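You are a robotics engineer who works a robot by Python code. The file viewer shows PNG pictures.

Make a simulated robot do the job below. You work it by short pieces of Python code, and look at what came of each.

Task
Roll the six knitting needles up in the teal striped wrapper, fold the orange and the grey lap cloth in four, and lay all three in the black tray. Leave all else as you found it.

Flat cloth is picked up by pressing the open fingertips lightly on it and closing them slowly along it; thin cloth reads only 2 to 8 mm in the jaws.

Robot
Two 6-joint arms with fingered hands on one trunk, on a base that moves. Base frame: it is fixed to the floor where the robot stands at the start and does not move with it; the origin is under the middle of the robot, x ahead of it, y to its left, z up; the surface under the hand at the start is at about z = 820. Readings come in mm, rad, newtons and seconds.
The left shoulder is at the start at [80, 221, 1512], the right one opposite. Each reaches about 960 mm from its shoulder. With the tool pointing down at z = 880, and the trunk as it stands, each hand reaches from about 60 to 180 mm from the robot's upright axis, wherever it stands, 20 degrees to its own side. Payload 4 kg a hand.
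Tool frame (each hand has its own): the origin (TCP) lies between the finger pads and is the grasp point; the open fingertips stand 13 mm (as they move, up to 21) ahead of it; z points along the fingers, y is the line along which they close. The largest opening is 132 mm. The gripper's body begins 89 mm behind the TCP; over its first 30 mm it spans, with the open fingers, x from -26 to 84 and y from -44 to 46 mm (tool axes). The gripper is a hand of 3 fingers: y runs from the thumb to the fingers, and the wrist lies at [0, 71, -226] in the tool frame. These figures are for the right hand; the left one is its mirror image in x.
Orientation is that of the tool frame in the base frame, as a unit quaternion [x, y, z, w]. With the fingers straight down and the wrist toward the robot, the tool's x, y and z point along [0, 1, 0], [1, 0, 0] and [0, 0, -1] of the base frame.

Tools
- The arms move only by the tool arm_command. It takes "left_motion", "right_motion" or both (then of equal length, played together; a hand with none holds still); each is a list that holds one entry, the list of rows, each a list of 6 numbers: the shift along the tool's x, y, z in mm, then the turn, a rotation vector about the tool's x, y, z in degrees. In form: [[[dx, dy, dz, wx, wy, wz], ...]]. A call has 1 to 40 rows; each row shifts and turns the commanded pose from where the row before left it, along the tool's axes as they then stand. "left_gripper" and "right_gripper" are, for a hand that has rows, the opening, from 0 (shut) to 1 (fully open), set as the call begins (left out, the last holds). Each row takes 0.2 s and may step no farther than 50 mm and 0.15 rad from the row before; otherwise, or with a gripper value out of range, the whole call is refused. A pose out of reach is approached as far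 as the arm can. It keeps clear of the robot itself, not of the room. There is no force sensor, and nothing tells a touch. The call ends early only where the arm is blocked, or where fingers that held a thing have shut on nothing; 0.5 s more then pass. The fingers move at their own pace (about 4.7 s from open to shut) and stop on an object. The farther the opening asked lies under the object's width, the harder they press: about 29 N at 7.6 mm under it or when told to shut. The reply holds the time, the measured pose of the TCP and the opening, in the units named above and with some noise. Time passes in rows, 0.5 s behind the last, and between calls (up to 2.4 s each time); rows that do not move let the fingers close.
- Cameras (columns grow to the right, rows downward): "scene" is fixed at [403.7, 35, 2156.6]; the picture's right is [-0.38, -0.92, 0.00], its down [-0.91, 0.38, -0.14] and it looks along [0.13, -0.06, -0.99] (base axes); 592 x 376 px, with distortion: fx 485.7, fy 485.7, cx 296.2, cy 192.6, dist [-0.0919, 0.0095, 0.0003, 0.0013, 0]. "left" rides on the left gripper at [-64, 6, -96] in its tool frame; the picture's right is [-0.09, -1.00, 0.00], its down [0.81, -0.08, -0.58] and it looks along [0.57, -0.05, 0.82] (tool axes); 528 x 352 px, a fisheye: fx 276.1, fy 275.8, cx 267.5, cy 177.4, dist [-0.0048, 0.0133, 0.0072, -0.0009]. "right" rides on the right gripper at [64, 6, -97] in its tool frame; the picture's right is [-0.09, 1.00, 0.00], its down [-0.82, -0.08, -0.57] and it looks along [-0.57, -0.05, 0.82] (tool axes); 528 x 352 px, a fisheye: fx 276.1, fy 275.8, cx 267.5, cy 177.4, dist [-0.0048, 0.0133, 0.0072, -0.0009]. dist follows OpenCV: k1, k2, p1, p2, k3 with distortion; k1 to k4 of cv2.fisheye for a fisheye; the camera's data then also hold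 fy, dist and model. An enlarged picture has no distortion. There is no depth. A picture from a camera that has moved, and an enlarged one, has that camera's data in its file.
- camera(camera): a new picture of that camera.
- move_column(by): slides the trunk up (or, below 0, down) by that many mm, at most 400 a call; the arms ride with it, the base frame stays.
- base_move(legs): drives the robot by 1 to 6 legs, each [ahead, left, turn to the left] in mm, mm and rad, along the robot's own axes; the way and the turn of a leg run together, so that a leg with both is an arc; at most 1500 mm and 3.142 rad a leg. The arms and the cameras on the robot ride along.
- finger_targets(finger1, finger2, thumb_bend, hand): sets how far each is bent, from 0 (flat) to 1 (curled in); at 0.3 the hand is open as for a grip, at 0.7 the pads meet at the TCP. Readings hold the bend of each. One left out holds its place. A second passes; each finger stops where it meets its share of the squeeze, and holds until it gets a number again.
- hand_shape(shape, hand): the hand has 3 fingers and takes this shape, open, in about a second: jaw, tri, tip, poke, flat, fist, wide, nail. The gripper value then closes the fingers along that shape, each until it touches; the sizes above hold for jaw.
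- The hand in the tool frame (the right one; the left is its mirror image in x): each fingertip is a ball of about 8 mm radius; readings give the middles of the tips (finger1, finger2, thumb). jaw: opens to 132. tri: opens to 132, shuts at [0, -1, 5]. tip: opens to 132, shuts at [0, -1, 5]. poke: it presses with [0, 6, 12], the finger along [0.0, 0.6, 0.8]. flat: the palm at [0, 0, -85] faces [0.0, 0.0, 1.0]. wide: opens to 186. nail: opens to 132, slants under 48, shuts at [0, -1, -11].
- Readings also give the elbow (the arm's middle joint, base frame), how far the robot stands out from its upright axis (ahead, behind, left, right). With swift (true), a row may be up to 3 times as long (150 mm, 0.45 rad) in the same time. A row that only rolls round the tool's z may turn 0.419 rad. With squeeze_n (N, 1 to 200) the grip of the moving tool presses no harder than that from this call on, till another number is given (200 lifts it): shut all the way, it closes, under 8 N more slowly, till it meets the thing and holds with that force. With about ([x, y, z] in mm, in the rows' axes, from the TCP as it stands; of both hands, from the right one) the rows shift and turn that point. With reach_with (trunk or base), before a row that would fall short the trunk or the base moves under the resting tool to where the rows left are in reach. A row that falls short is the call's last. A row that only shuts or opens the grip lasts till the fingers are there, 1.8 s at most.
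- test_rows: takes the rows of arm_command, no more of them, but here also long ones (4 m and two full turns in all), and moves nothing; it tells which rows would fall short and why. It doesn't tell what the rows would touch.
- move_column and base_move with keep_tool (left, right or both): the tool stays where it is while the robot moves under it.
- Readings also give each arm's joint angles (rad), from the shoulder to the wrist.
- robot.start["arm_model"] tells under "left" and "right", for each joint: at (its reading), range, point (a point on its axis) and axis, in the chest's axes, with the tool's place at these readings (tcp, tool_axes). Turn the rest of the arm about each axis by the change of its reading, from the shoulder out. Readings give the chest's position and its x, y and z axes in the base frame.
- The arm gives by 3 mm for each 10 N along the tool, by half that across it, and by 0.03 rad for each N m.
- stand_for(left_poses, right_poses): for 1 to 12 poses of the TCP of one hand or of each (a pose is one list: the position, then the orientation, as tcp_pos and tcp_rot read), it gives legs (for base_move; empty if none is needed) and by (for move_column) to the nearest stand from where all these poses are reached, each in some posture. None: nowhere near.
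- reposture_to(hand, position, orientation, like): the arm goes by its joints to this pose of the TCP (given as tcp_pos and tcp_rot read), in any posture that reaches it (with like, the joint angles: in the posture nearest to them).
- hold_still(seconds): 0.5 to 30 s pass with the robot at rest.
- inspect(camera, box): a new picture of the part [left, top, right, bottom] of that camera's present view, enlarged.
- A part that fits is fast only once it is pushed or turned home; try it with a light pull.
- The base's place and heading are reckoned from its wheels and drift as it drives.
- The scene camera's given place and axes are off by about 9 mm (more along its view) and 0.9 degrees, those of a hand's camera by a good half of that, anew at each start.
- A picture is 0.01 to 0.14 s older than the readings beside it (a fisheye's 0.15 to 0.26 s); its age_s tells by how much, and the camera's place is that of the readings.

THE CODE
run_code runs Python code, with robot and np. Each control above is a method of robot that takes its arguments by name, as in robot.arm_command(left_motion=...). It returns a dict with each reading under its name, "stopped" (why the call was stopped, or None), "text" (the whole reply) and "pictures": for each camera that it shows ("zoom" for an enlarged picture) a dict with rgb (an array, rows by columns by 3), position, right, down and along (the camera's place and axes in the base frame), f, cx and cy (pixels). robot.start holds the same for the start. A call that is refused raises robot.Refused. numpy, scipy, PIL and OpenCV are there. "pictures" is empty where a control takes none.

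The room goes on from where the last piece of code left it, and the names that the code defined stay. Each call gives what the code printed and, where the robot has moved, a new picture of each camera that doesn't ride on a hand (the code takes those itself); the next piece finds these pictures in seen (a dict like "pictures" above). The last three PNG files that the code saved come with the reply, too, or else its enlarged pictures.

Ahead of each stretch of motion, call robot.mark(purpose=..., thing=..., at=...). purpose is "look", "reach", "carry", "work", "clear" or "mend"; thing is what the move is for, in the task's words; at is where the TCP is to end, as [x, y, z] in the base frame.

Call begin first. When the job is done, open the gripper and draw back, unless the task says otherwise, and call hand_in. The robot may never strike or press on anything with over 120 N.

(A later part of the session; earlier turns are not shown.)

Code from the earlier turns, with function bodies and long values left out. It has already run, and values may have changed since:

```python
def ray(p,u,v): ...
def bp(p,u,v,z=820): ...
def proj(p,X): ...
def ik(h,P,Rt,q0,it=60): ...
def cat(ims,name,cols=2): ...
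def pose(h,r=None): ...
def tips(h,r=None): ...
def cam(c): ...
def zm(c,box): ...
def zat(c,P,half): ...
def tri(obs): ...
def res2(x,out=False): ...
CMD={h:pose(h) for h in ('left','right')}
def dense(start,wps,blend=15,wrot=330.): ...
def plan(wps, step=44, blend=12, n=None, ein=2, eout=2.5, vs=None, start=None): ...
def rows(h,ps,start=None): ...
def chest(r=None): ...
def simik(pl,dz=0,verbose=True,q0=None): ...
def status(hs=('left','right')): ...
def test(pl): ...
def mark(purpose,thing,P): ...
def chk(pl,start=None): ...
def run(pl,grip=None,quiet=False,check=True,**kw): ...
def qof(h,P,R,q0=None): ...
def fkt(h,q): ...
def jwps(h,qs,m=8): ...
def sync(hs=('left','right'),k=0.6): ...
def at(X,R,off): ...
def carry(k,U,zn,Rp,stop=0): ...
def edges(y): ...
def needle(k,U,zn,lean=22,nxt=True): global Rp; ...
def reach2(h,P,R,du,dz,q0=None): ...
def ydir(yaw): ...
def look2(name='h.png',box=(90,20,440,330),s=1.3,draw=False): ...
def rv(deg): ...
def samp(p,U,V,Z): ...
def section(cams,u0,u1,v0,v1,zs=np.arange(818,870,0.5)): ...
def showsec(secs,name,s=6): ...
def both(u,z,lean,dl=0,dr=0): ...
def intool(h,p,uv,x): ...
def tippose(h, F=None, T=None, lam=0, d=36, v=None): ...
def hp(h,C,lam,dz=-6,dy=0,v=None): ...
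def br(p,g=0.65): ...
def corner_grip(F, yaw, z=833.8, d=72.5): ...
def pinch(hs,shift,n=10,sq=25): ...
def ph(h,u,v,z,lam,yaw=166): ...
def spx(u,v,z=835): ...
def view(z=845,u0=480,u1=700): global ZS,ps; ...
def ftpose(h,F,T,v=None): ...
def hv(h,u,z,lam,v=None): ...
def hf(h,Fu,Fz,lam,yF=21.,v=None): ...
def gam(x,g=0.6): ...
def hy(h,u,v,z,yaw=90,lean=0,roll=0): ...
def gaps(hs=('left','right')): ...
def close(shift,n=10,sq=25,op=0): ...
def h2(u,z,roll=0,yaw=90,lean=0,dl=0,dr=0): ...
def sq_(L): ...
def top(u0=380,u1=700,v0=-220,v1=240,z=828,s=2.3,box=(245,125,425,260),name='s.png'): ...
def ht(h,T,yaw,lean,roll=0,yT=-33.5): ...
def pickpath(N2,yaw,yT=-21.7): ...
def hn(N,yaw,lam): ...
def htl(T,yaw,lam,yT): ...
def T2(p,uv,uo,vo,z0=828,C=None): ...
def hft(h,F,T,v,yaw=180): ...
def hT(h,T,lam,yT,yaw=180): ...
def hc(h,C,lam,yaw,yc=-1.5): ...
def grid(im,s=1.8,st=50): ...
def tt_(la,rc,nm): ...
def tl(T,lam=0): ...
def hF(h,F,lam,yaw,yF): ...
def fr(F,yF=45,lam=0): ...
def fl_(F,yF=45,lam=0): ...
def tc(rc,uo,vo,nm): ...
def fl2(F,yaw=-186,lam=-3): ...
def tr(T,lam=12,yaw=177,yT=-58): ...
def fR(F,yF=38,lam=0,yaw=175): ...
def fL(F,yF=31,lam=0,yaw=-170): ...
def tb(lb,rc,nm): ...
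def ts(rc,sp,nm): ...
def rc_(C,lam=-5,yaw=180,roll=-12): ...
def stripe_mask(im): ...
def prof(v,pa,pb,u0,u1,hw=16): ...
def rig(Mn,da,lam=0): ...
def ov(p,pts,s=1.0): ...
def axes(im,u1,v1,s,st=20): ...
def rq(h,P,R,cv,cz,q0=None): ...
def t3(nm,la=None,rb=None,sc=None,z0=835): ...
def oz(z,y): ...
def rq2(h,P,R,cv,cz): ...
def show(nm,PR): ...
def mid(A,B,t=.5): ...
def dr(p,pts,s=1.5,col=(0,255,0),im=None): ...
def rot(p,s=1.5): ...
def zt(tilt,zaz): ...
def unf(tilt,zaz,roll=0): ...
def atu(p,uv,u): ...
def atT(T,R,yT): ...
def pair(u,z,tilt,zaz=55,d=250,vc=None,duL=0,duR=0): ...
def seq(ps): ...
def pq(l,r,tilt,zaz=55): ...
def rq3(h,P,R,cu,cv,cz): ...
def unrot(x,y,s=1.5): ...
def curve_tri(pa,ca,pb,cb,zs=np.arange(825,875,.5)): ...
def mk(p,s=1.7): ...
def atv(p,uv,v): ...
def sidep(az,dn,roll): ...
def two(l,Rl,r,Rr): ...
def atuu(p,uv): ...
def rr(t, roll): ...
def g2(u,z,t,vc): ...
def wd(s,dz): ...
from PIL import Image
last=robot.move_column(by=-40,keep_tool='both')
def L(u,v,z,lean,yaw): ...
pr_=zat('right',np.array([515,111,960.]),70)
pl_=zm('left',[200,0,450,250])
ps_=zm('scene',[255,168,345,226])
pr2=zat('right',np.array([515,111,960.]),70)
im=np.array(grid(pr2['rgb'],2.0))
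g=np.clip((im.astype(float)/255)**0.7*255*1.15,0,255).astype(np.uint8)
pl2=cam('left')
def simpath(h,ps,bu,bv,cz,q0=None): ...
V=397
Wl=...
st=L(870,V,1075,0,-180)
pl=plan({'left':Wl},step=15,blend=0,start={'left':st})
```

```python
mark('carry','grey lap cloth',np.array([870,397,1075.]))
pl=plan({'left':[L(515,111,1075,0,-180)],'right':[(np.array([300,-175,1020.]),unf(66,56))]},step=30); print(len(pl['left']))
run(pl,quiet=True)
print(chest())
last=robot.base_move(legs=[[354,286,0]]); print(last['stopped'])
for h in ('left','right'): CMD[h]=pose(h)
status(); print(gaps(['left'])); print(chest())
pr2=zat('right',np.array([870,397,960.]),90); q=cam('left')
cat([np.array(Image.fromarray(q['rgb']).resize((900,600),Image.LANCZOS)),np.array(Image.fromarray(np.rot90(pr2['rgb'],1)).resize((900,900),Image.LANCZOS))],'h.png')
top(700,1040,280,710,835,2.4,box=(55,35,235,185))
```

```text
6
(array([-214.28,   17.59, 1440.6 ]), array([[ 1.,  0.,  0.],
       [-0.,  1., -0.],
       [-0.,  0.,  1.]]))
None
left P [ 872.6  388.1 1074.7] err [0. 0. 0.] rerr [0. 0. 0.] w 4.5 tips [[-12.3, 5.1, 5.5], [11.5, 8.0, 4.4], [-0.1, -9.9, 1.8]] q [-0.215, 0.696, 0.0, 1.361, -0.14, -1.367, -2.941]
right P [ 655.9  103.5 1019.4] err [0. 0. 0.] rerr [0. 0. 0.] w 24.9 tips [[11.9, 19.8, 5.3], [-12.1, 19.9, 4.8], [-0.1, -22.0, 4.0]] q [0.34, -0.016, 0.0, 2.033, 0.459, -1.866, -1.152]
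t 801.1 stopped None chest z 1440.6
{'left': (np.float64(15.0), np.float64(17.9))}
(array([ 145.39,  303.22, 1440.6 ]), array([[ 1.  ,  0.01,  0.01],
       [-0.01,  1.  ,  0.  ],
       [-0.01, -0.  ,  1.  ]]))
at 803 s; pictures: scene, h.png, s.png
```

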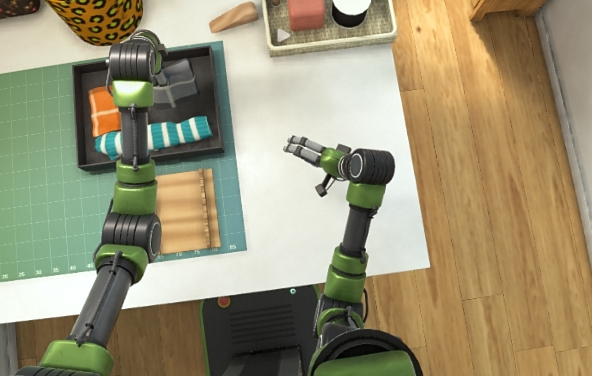

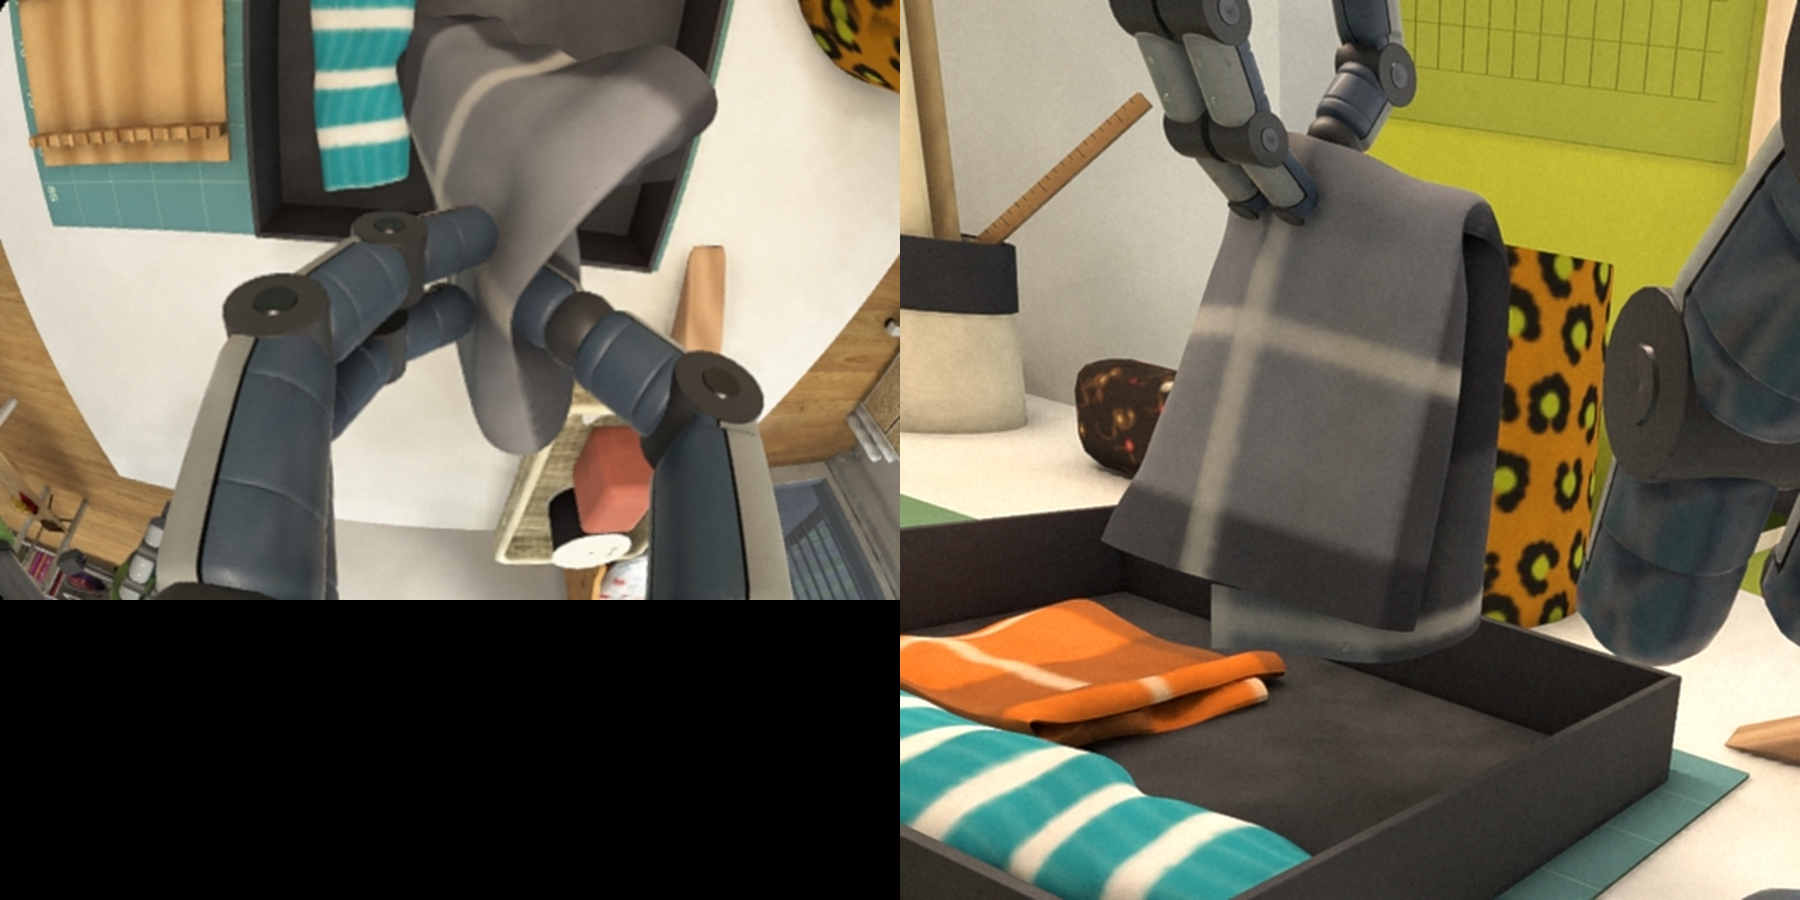

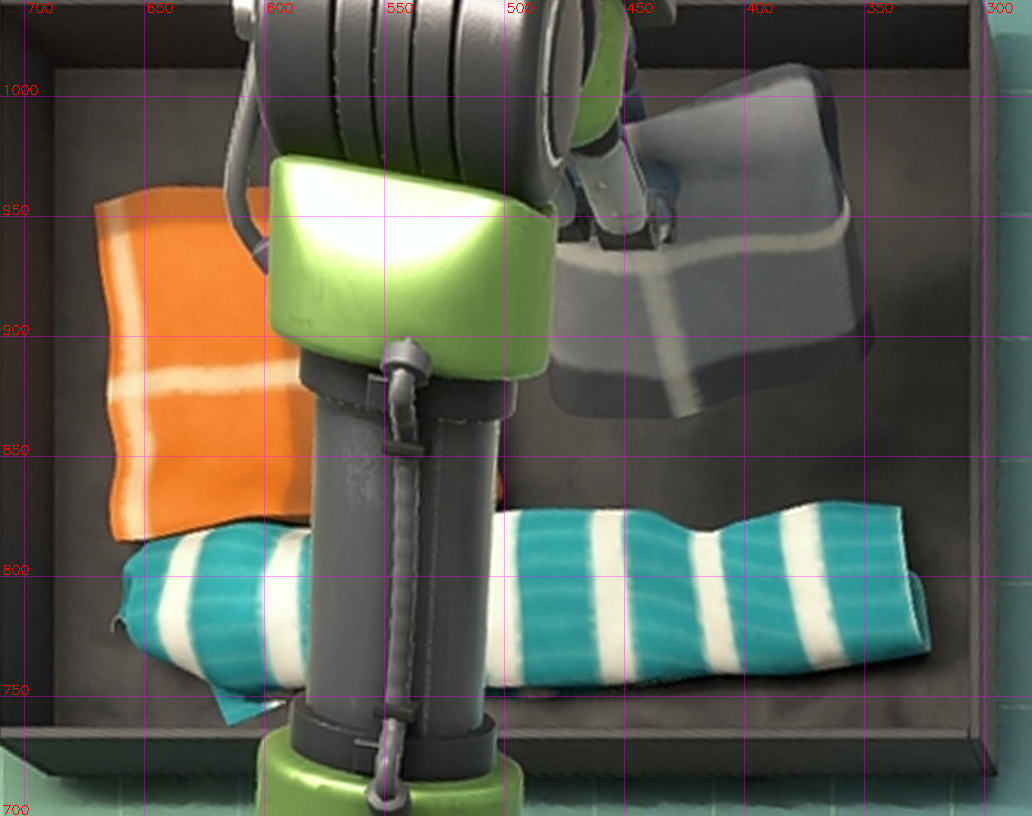

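```python
def unrot(x,y,s=900/528): # pixel of the rotated, enlarged picture -> pixel of the zoom
    x/=s; y/=s
    return (527-y, x)
uv=unrot(1679-900,677); print('far right rim corner, right cam',bp(pr2,*uv,882))
uv=unrot(1668-900,783); print('far right foot',bp(pr2,*uv,823))
uv=unrot(1749-900,775); print('mat corner',bp(pr2,*uv,823))
c=zm('scene',[190,30,250,70]); Image.fromarray(np.array(grid(c['rgb'],2))).save('s.png')
for nm,P in [('rim',(1020,295,882)),('mat',(1040,267,823))]: print(nm,proj(c,np.array(P,float)))
ql=zm('left',[120,90,420,200]); Image.fromarray(np.array(grid(ql['rgb'],2))).save('h.png')
```

```text
far right rim corner, right cam [1011.98  277.64  882.  ]
far right foot [1011.6   275.99  823.  ]
mat corner [1049.82  245.93  823.  ]
rim [[207.74 141.49]]
mat [[320.35 156.17]]
at 803 s; pictures: s.png, h.png
```

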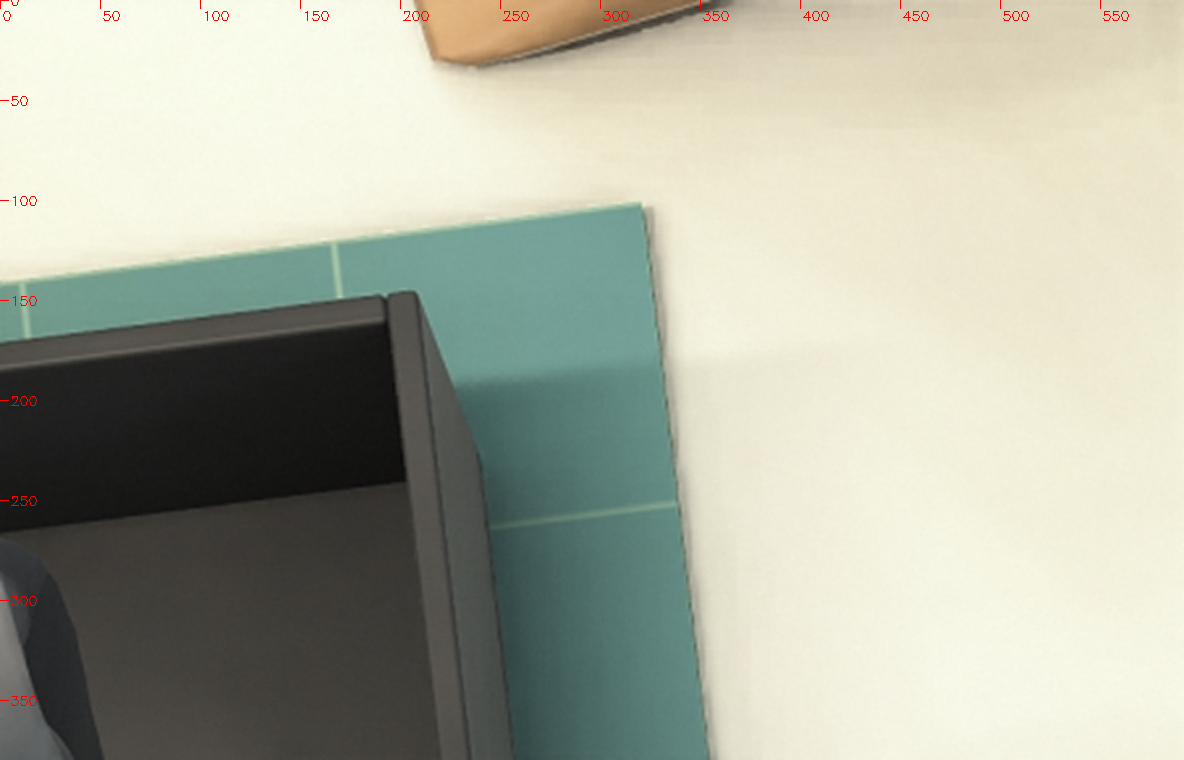

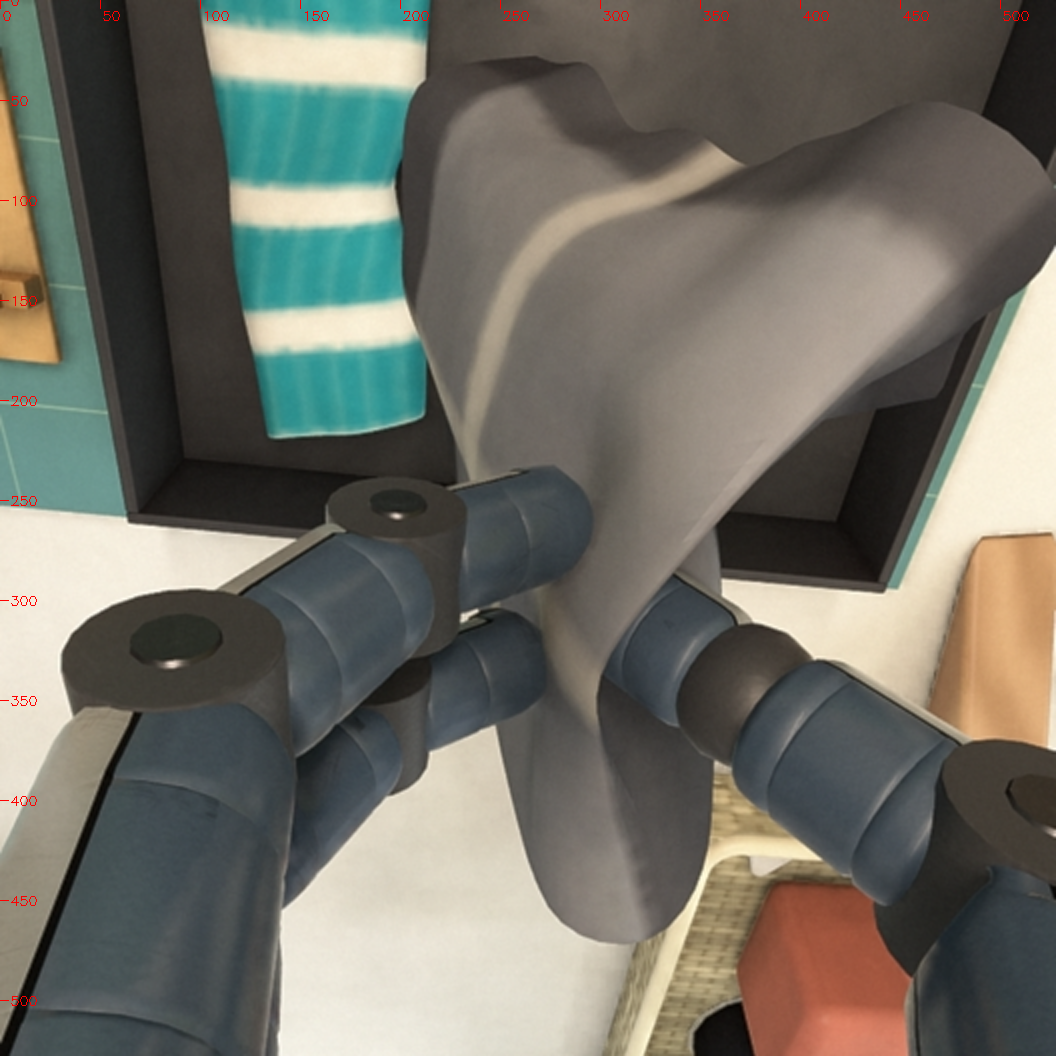

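```python
print('scene rim',bp(c,208,146,882),'mat',bp(c,320,102,823),'floor corner',bp(c,203,241,828))
print('left cam far rim',bp(ql,443,296,882),'near rim',bp(ql,64,261,882),'far floor',bp(ql,418,260,828),'near floor',bp(ql,92,228,828), 'mat',bp(ql,451,294,823))
c2=zm('scene',[200,130,250,165]); Image.fromarray(np.array(grid(c2['rgb'],2))).save('s.png')
print(proj(c2,np.array([719,295,882.])))
```

```text
scene rim [1018.53  295.08  882.  ] mat [1058.31  265.04  823.  ] floor corner [1014.12  306.63  828.  ]
left cam far rim [1020.99  283.29  882.  ] near rim [721.15 288.88 882.  ] far floor [1015.99  288.07  828.  ] near floor [725.66 293.77 828.  ] mat [1061.16  252.86  823.  ]
[[261.27 191.42]]
at 803 s; pictures: s.png
```

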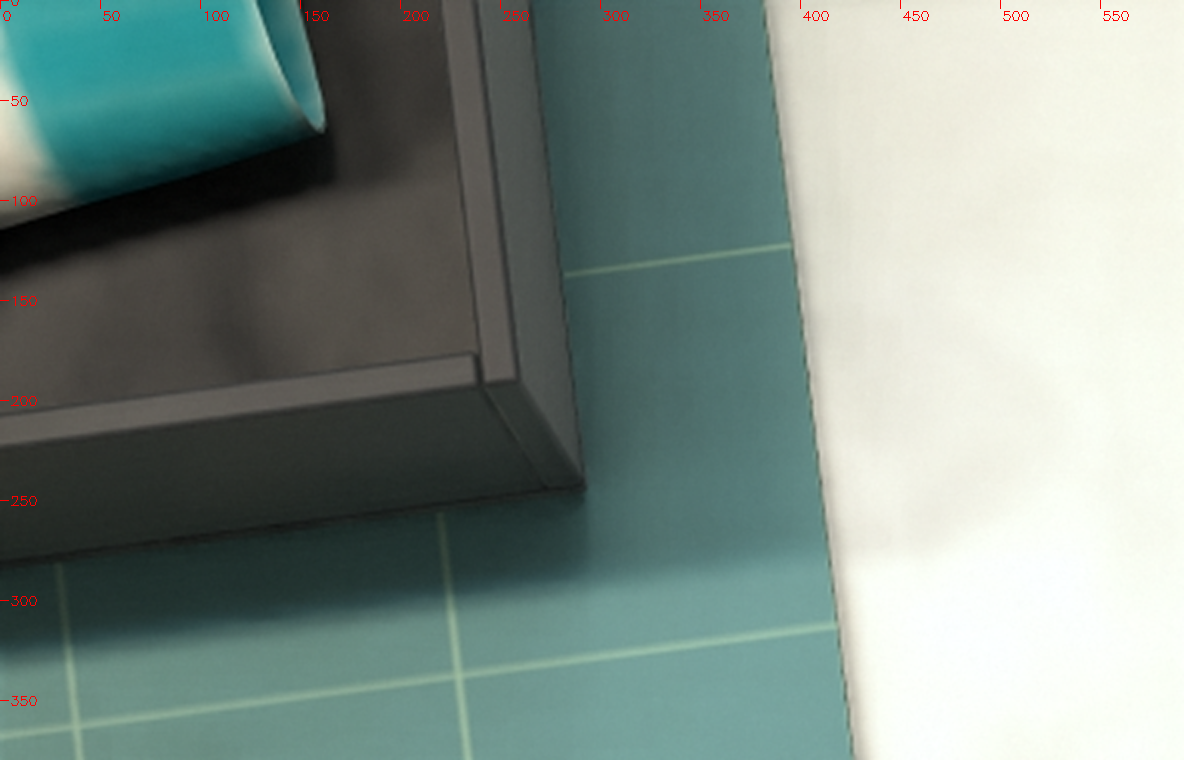

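```python
V=388
W=[L(925,V,1020,-28,-185)]
mark('carry','grey lap cloth',np.array([865,V,880.]))
pl=plan({'left':W},step=24); print(len(pl['left'])); simik(pl)
run(pl)
print(gaps(['left']))
def views(Pc=(930,388,900),half=85):
    pr2=zat('right',np.array(Pc,float),half); q=cam('left')
    cat([np.array(Image.fromarray(q['rgb']).resize((900,600),Image.LANCZOS)),np.array(Image.fromarray(np.rot90(pr2['rgb'],1)).resize((900,900),Image.LANCZOS))],'h.png')
    s=top(700,1060,260,710,835,2.4,box=(55,25,245,185)); return pr2,q,s
pr2,q,s=views((930,388,930))
```

```text
10
left n 10 max err 0.1 at 0 qmin [-0.21  0.49  0.    1.34 -0.2  -1.34 -2.95] qmax [-0.21  0.7   0.    1.39 -0.14 -0.68 -2.94] dq 0.09
left P [ 923.4  385.7 1021.1] err [-1.6 -2.3  1.1] rerr [-0.1  0.   0. ] w 4.5 tips [[-12.3, 5.1, 5.5], [12.3, 6.8, 4.7], [-0.1, -9.9, 1.8]] q [-0.209, 0.483, 0.0, 1.381, -0.195, -0.688, -2.937]
t 805.9 stopped None chest z 1440.6
{'left': (np.float64(15.0), np.float64(16.7))}
at 806 s; pictures: scene, h.png, s.png
```

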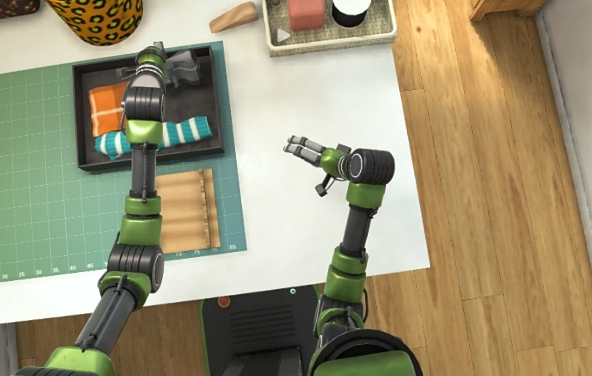

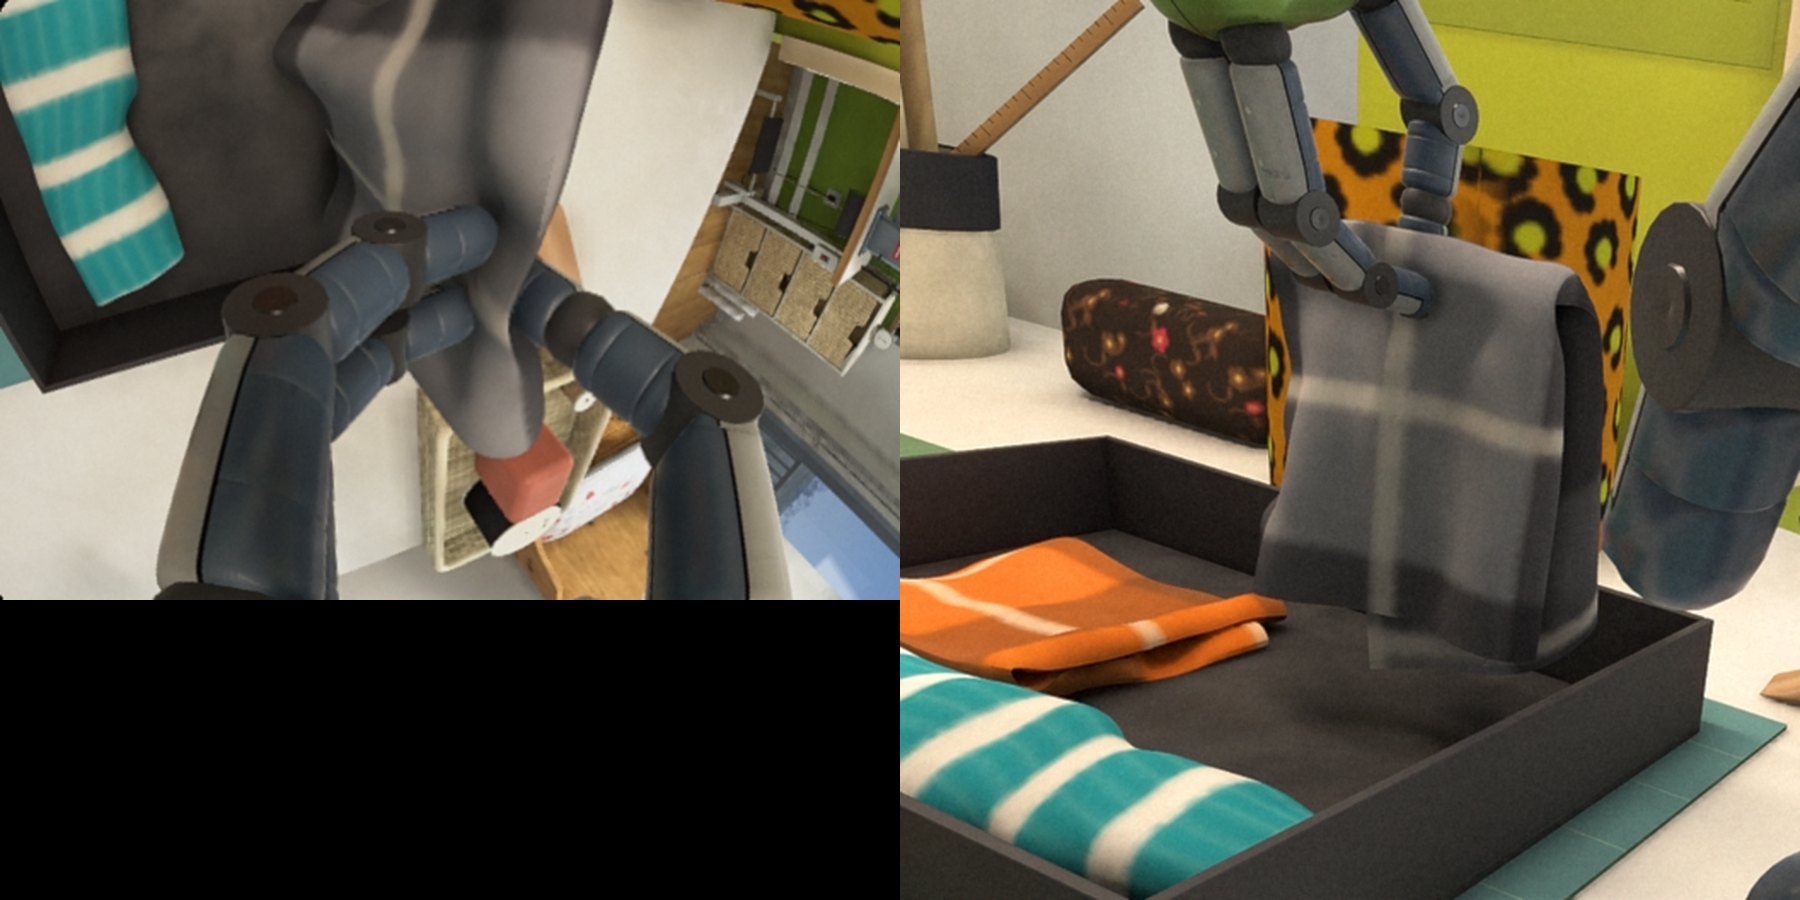

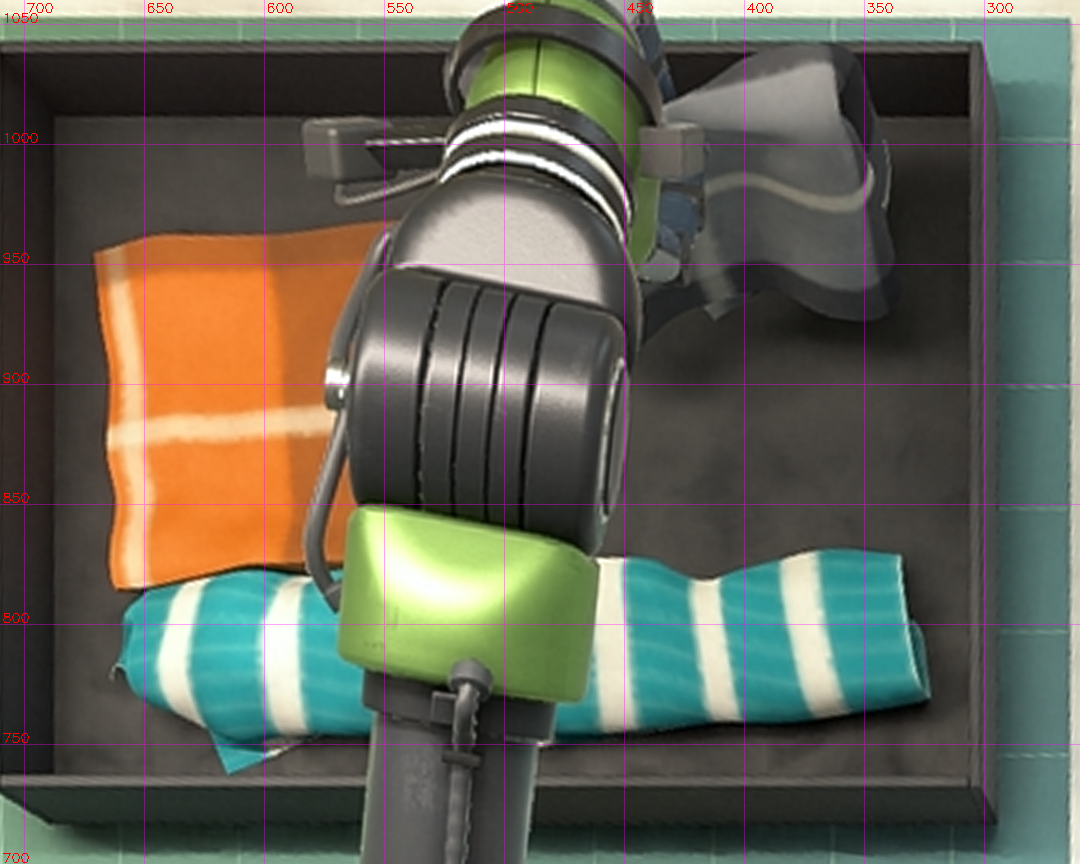

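```python
pz=zat('right',np.array([935,380,880.]),45); sz=zm('scene',[150,40,210,90])
g=np.array(grid((np.clip((pz['rgb']/255.)**0.65*1.15,0,1)*255).astype(np.uint8),1.7))
g2=np.array(grid((np.clip((sz['rgb']/255.)**0.65*1.15,0,1)*255).astype(np.uint8),1.5))
cat([g,g2],'h.png'); print(g.shape,g2.shape)
print([np.round((527-x[0],x[1]),0)[::-1]*900/528 for x in proj(pr2,tips('left'))])
ql=zm('left',[130,0,380,200]); Image.fromarray(np.array(grid((np.clip((ql['rgb']/255.)**0.7*1.1,0,1)*255).astype(np.uint8),2))).save('s.png')
```

```text
(898, 898, 3) (570, 888, 3)
[array([468.75, 276.14]), array([513.07, 288.07]), array([516.48, 255.68])]
at 806 s; pictures: h.png, s.png
```

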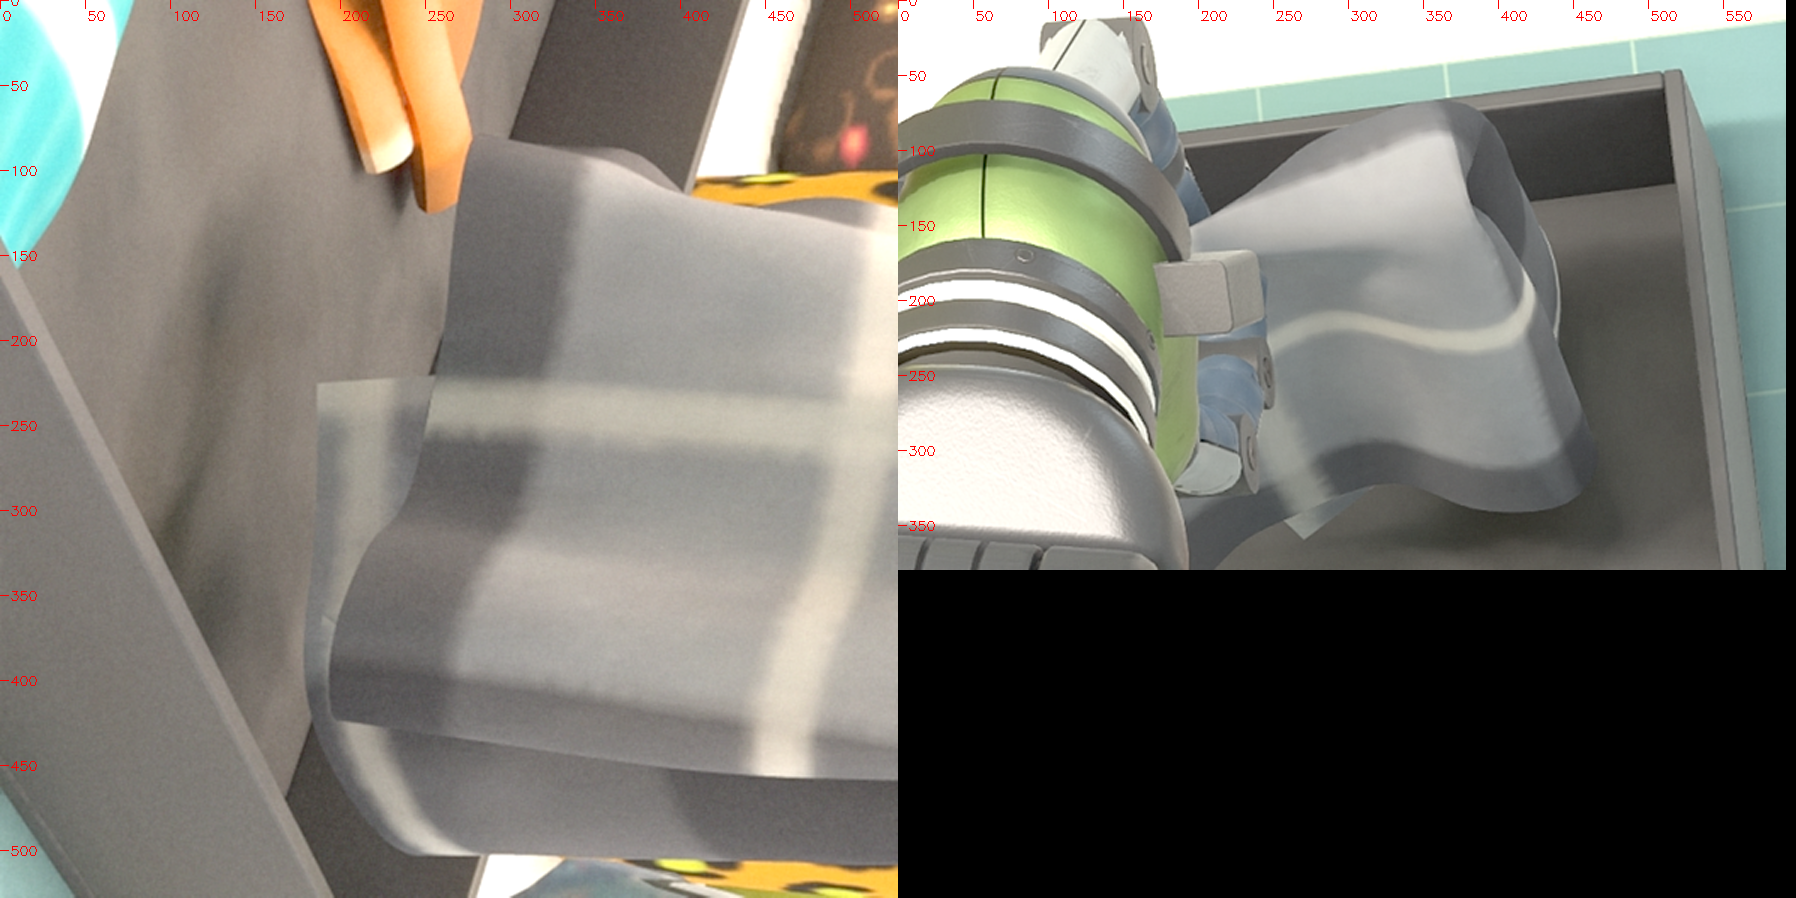

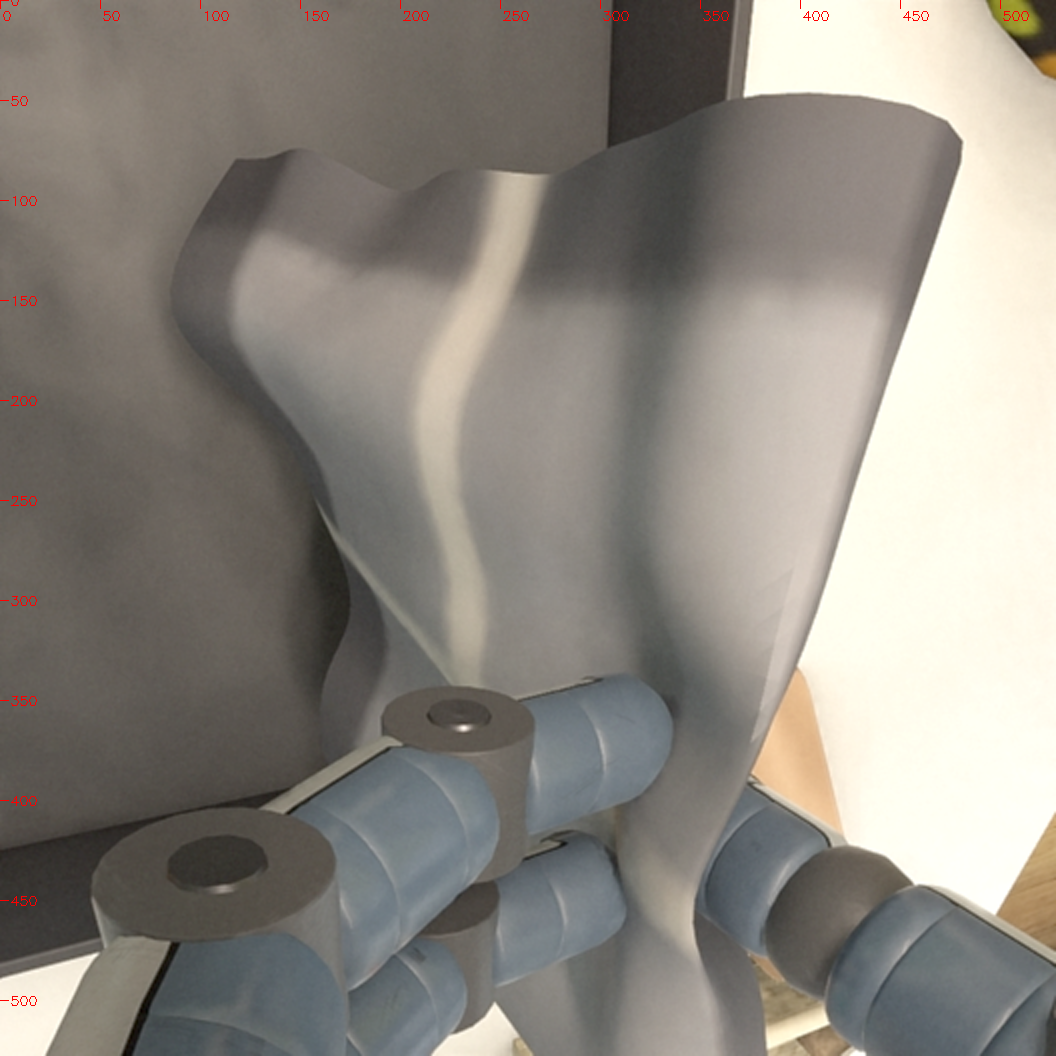

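```python
import copy
def shift(p,d):
    q=dict(p); q['position']=np.array(p['position'])+np.array(d); return q
szr=shift(sz,(2,-10,0))
print('inner corner',tri([(pz,(186,225)),(szr,(270,358))]))
print('near fold corner',tri([(pz,(194,423)),(szr,(466,305))]))
print('stripe end',tri([(pz,(254,240)),(szr,(283,338))]))
print('far fold corner?',tri([(pz,(240,501)),(szr,(436,190))]))
print('A',tri([(pz,(280,80)),(ql,(118,80))]))
print(tips('left'))
```

```text
inner corner (array([923.72, 398.19, 850.1 ]), [np.float64(0.5131309655059543), np.float64(1.4253637930724548)])
near fold corner (array([923.88, 315.76, 877.74]), [np.float64(0.9978667052472197), np.float64(2.7718519590199824)])
stripe end (array([917.65, 386.32, 881.43]), [np.float64(0.4106603449592749), np.float64(1.1407231804425673)])
far fold corner? (array([972.51, 318.  , 880.37]), [np.float64(2.637056657927917), np.float64(7.3251573831329555)])
A (array([914.07, 453.97, 873.63]), [np.float64(0.198210406898339), np.float64(0.19821040689863978)])
[[ 922.49  398.08 1013.84]
 [ 918.5   373.73 1013.77]
 [ 932.91  384.94 1024.15]]
at 806 s; pictures: none, as the robot has not moved
```

```python
W=[L(950,402,1007,-28,-185),L(980,412,1003,-28,-185)]
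pa=plan({'left':W},step=16,blend=5)
W2=[L(968,396,986,-28,-185),L(959,388,975,-28,-184),L(941,387,955,-28,-183)]
pb=plan({'left':W2},step=10,blend=3,start={'left':W[-1]})
pl={'left':pa['left']+pb['left']}; print(len(pl['left'])); simik(pl)
run(pl)
print(gaps(['left']))
def views2(Pc=(950,385,880),half=60):
    pz=zat('right',np.array(Pc,float),half); sz=zm('scene',[135,35,225,125]); ql=cam('left')
    br=lambda a,g=.7:(np.clip((a/255.)**g*1.1,0,1)*255).astype(np.uint8)
    cat([np.array(Image.fromarray(br(ql['rgb'],.8)).resize((900,600),Image.LANCZOS)),np.array(Image.fromarray(np.rot90(br(pz['rgb']),1)).resize((900,900),Image.LANCZOS))],'h.png')
    Image.fromarray(np.array(grid(br(sz['rgb']),2))).save('s.png'); return pz,ql,sz
pz,ql,sz=views2()
```

```text
17
left n 17 max err 0.4 at 6 qmin [-0.21  0.5   0.    1.04 -0.34 -0.66 -3.  ] qmax [-0.14  0.65  0.    1.33 -0.13 -0.47 -2.77] dq 0.07
left P [939.7 385.3 956.6] err [-1.3 -1.7  1.6] rerr [-0.   0.   0.3] w 4.5 tips [[-12.3, 5.1, 5.5], [12.3, 6.8, 4.7], [-0.1, -9.9, 1.8]] q [-0.215, 0.52, 0.0, 1.133, -0.353, -0.496, -2.761]
t 810.3 stopped None chest z 1440.6
{'left': (np.float64(15.0), np.float64(16.7))}
at 811 s; pictures: scene, h.png, s.png
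```

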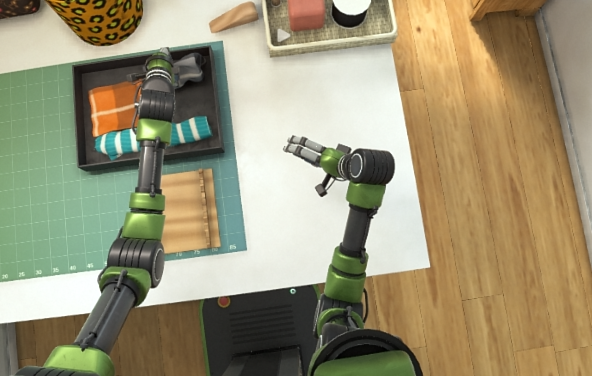

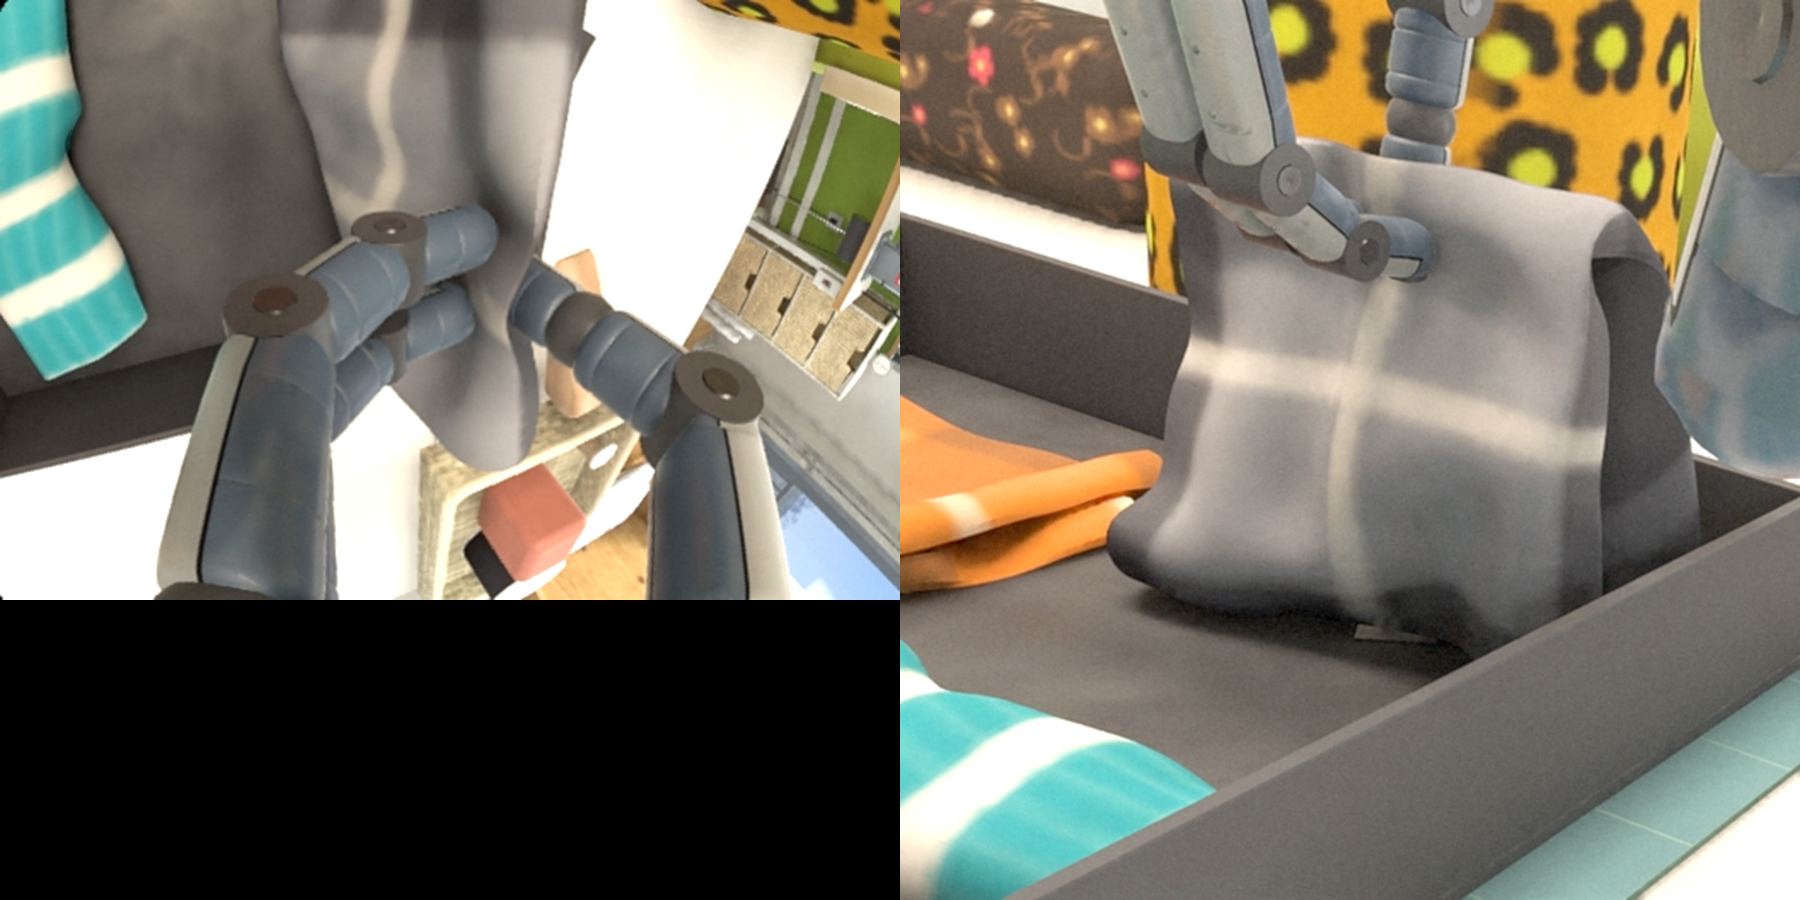

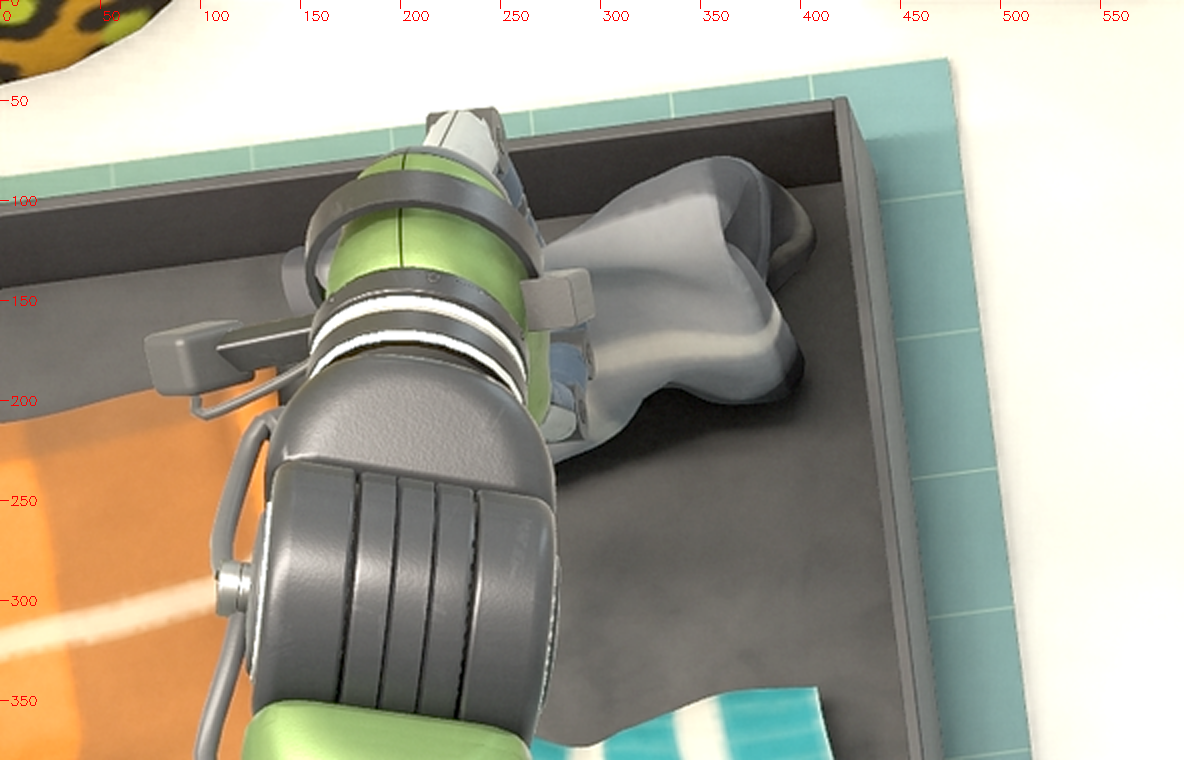

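```python
pz=zat('right',np.array([945,385,840.]),28)
br=lambda a,g=.7:(np.clip((a/255.)**g*1.1,0,1)*255).astype(np.uint8)
g=np.array(grid(br(pz['rgb'],.5),2.2))
Image.fromarray(np.rot90(g,1)).save('h.png')
for nm,uv in [('x',(264,264))]: print(bp(pz,*uv,829))
ql=zm('left',[100,0,400,160]); Image.fromarray(np.array(grid(br(ql['rgb']),2))).save('s.png')
```

```text
[962.06 402.12 829.  ]
at 811 s; pictures: h.png, s.png
```

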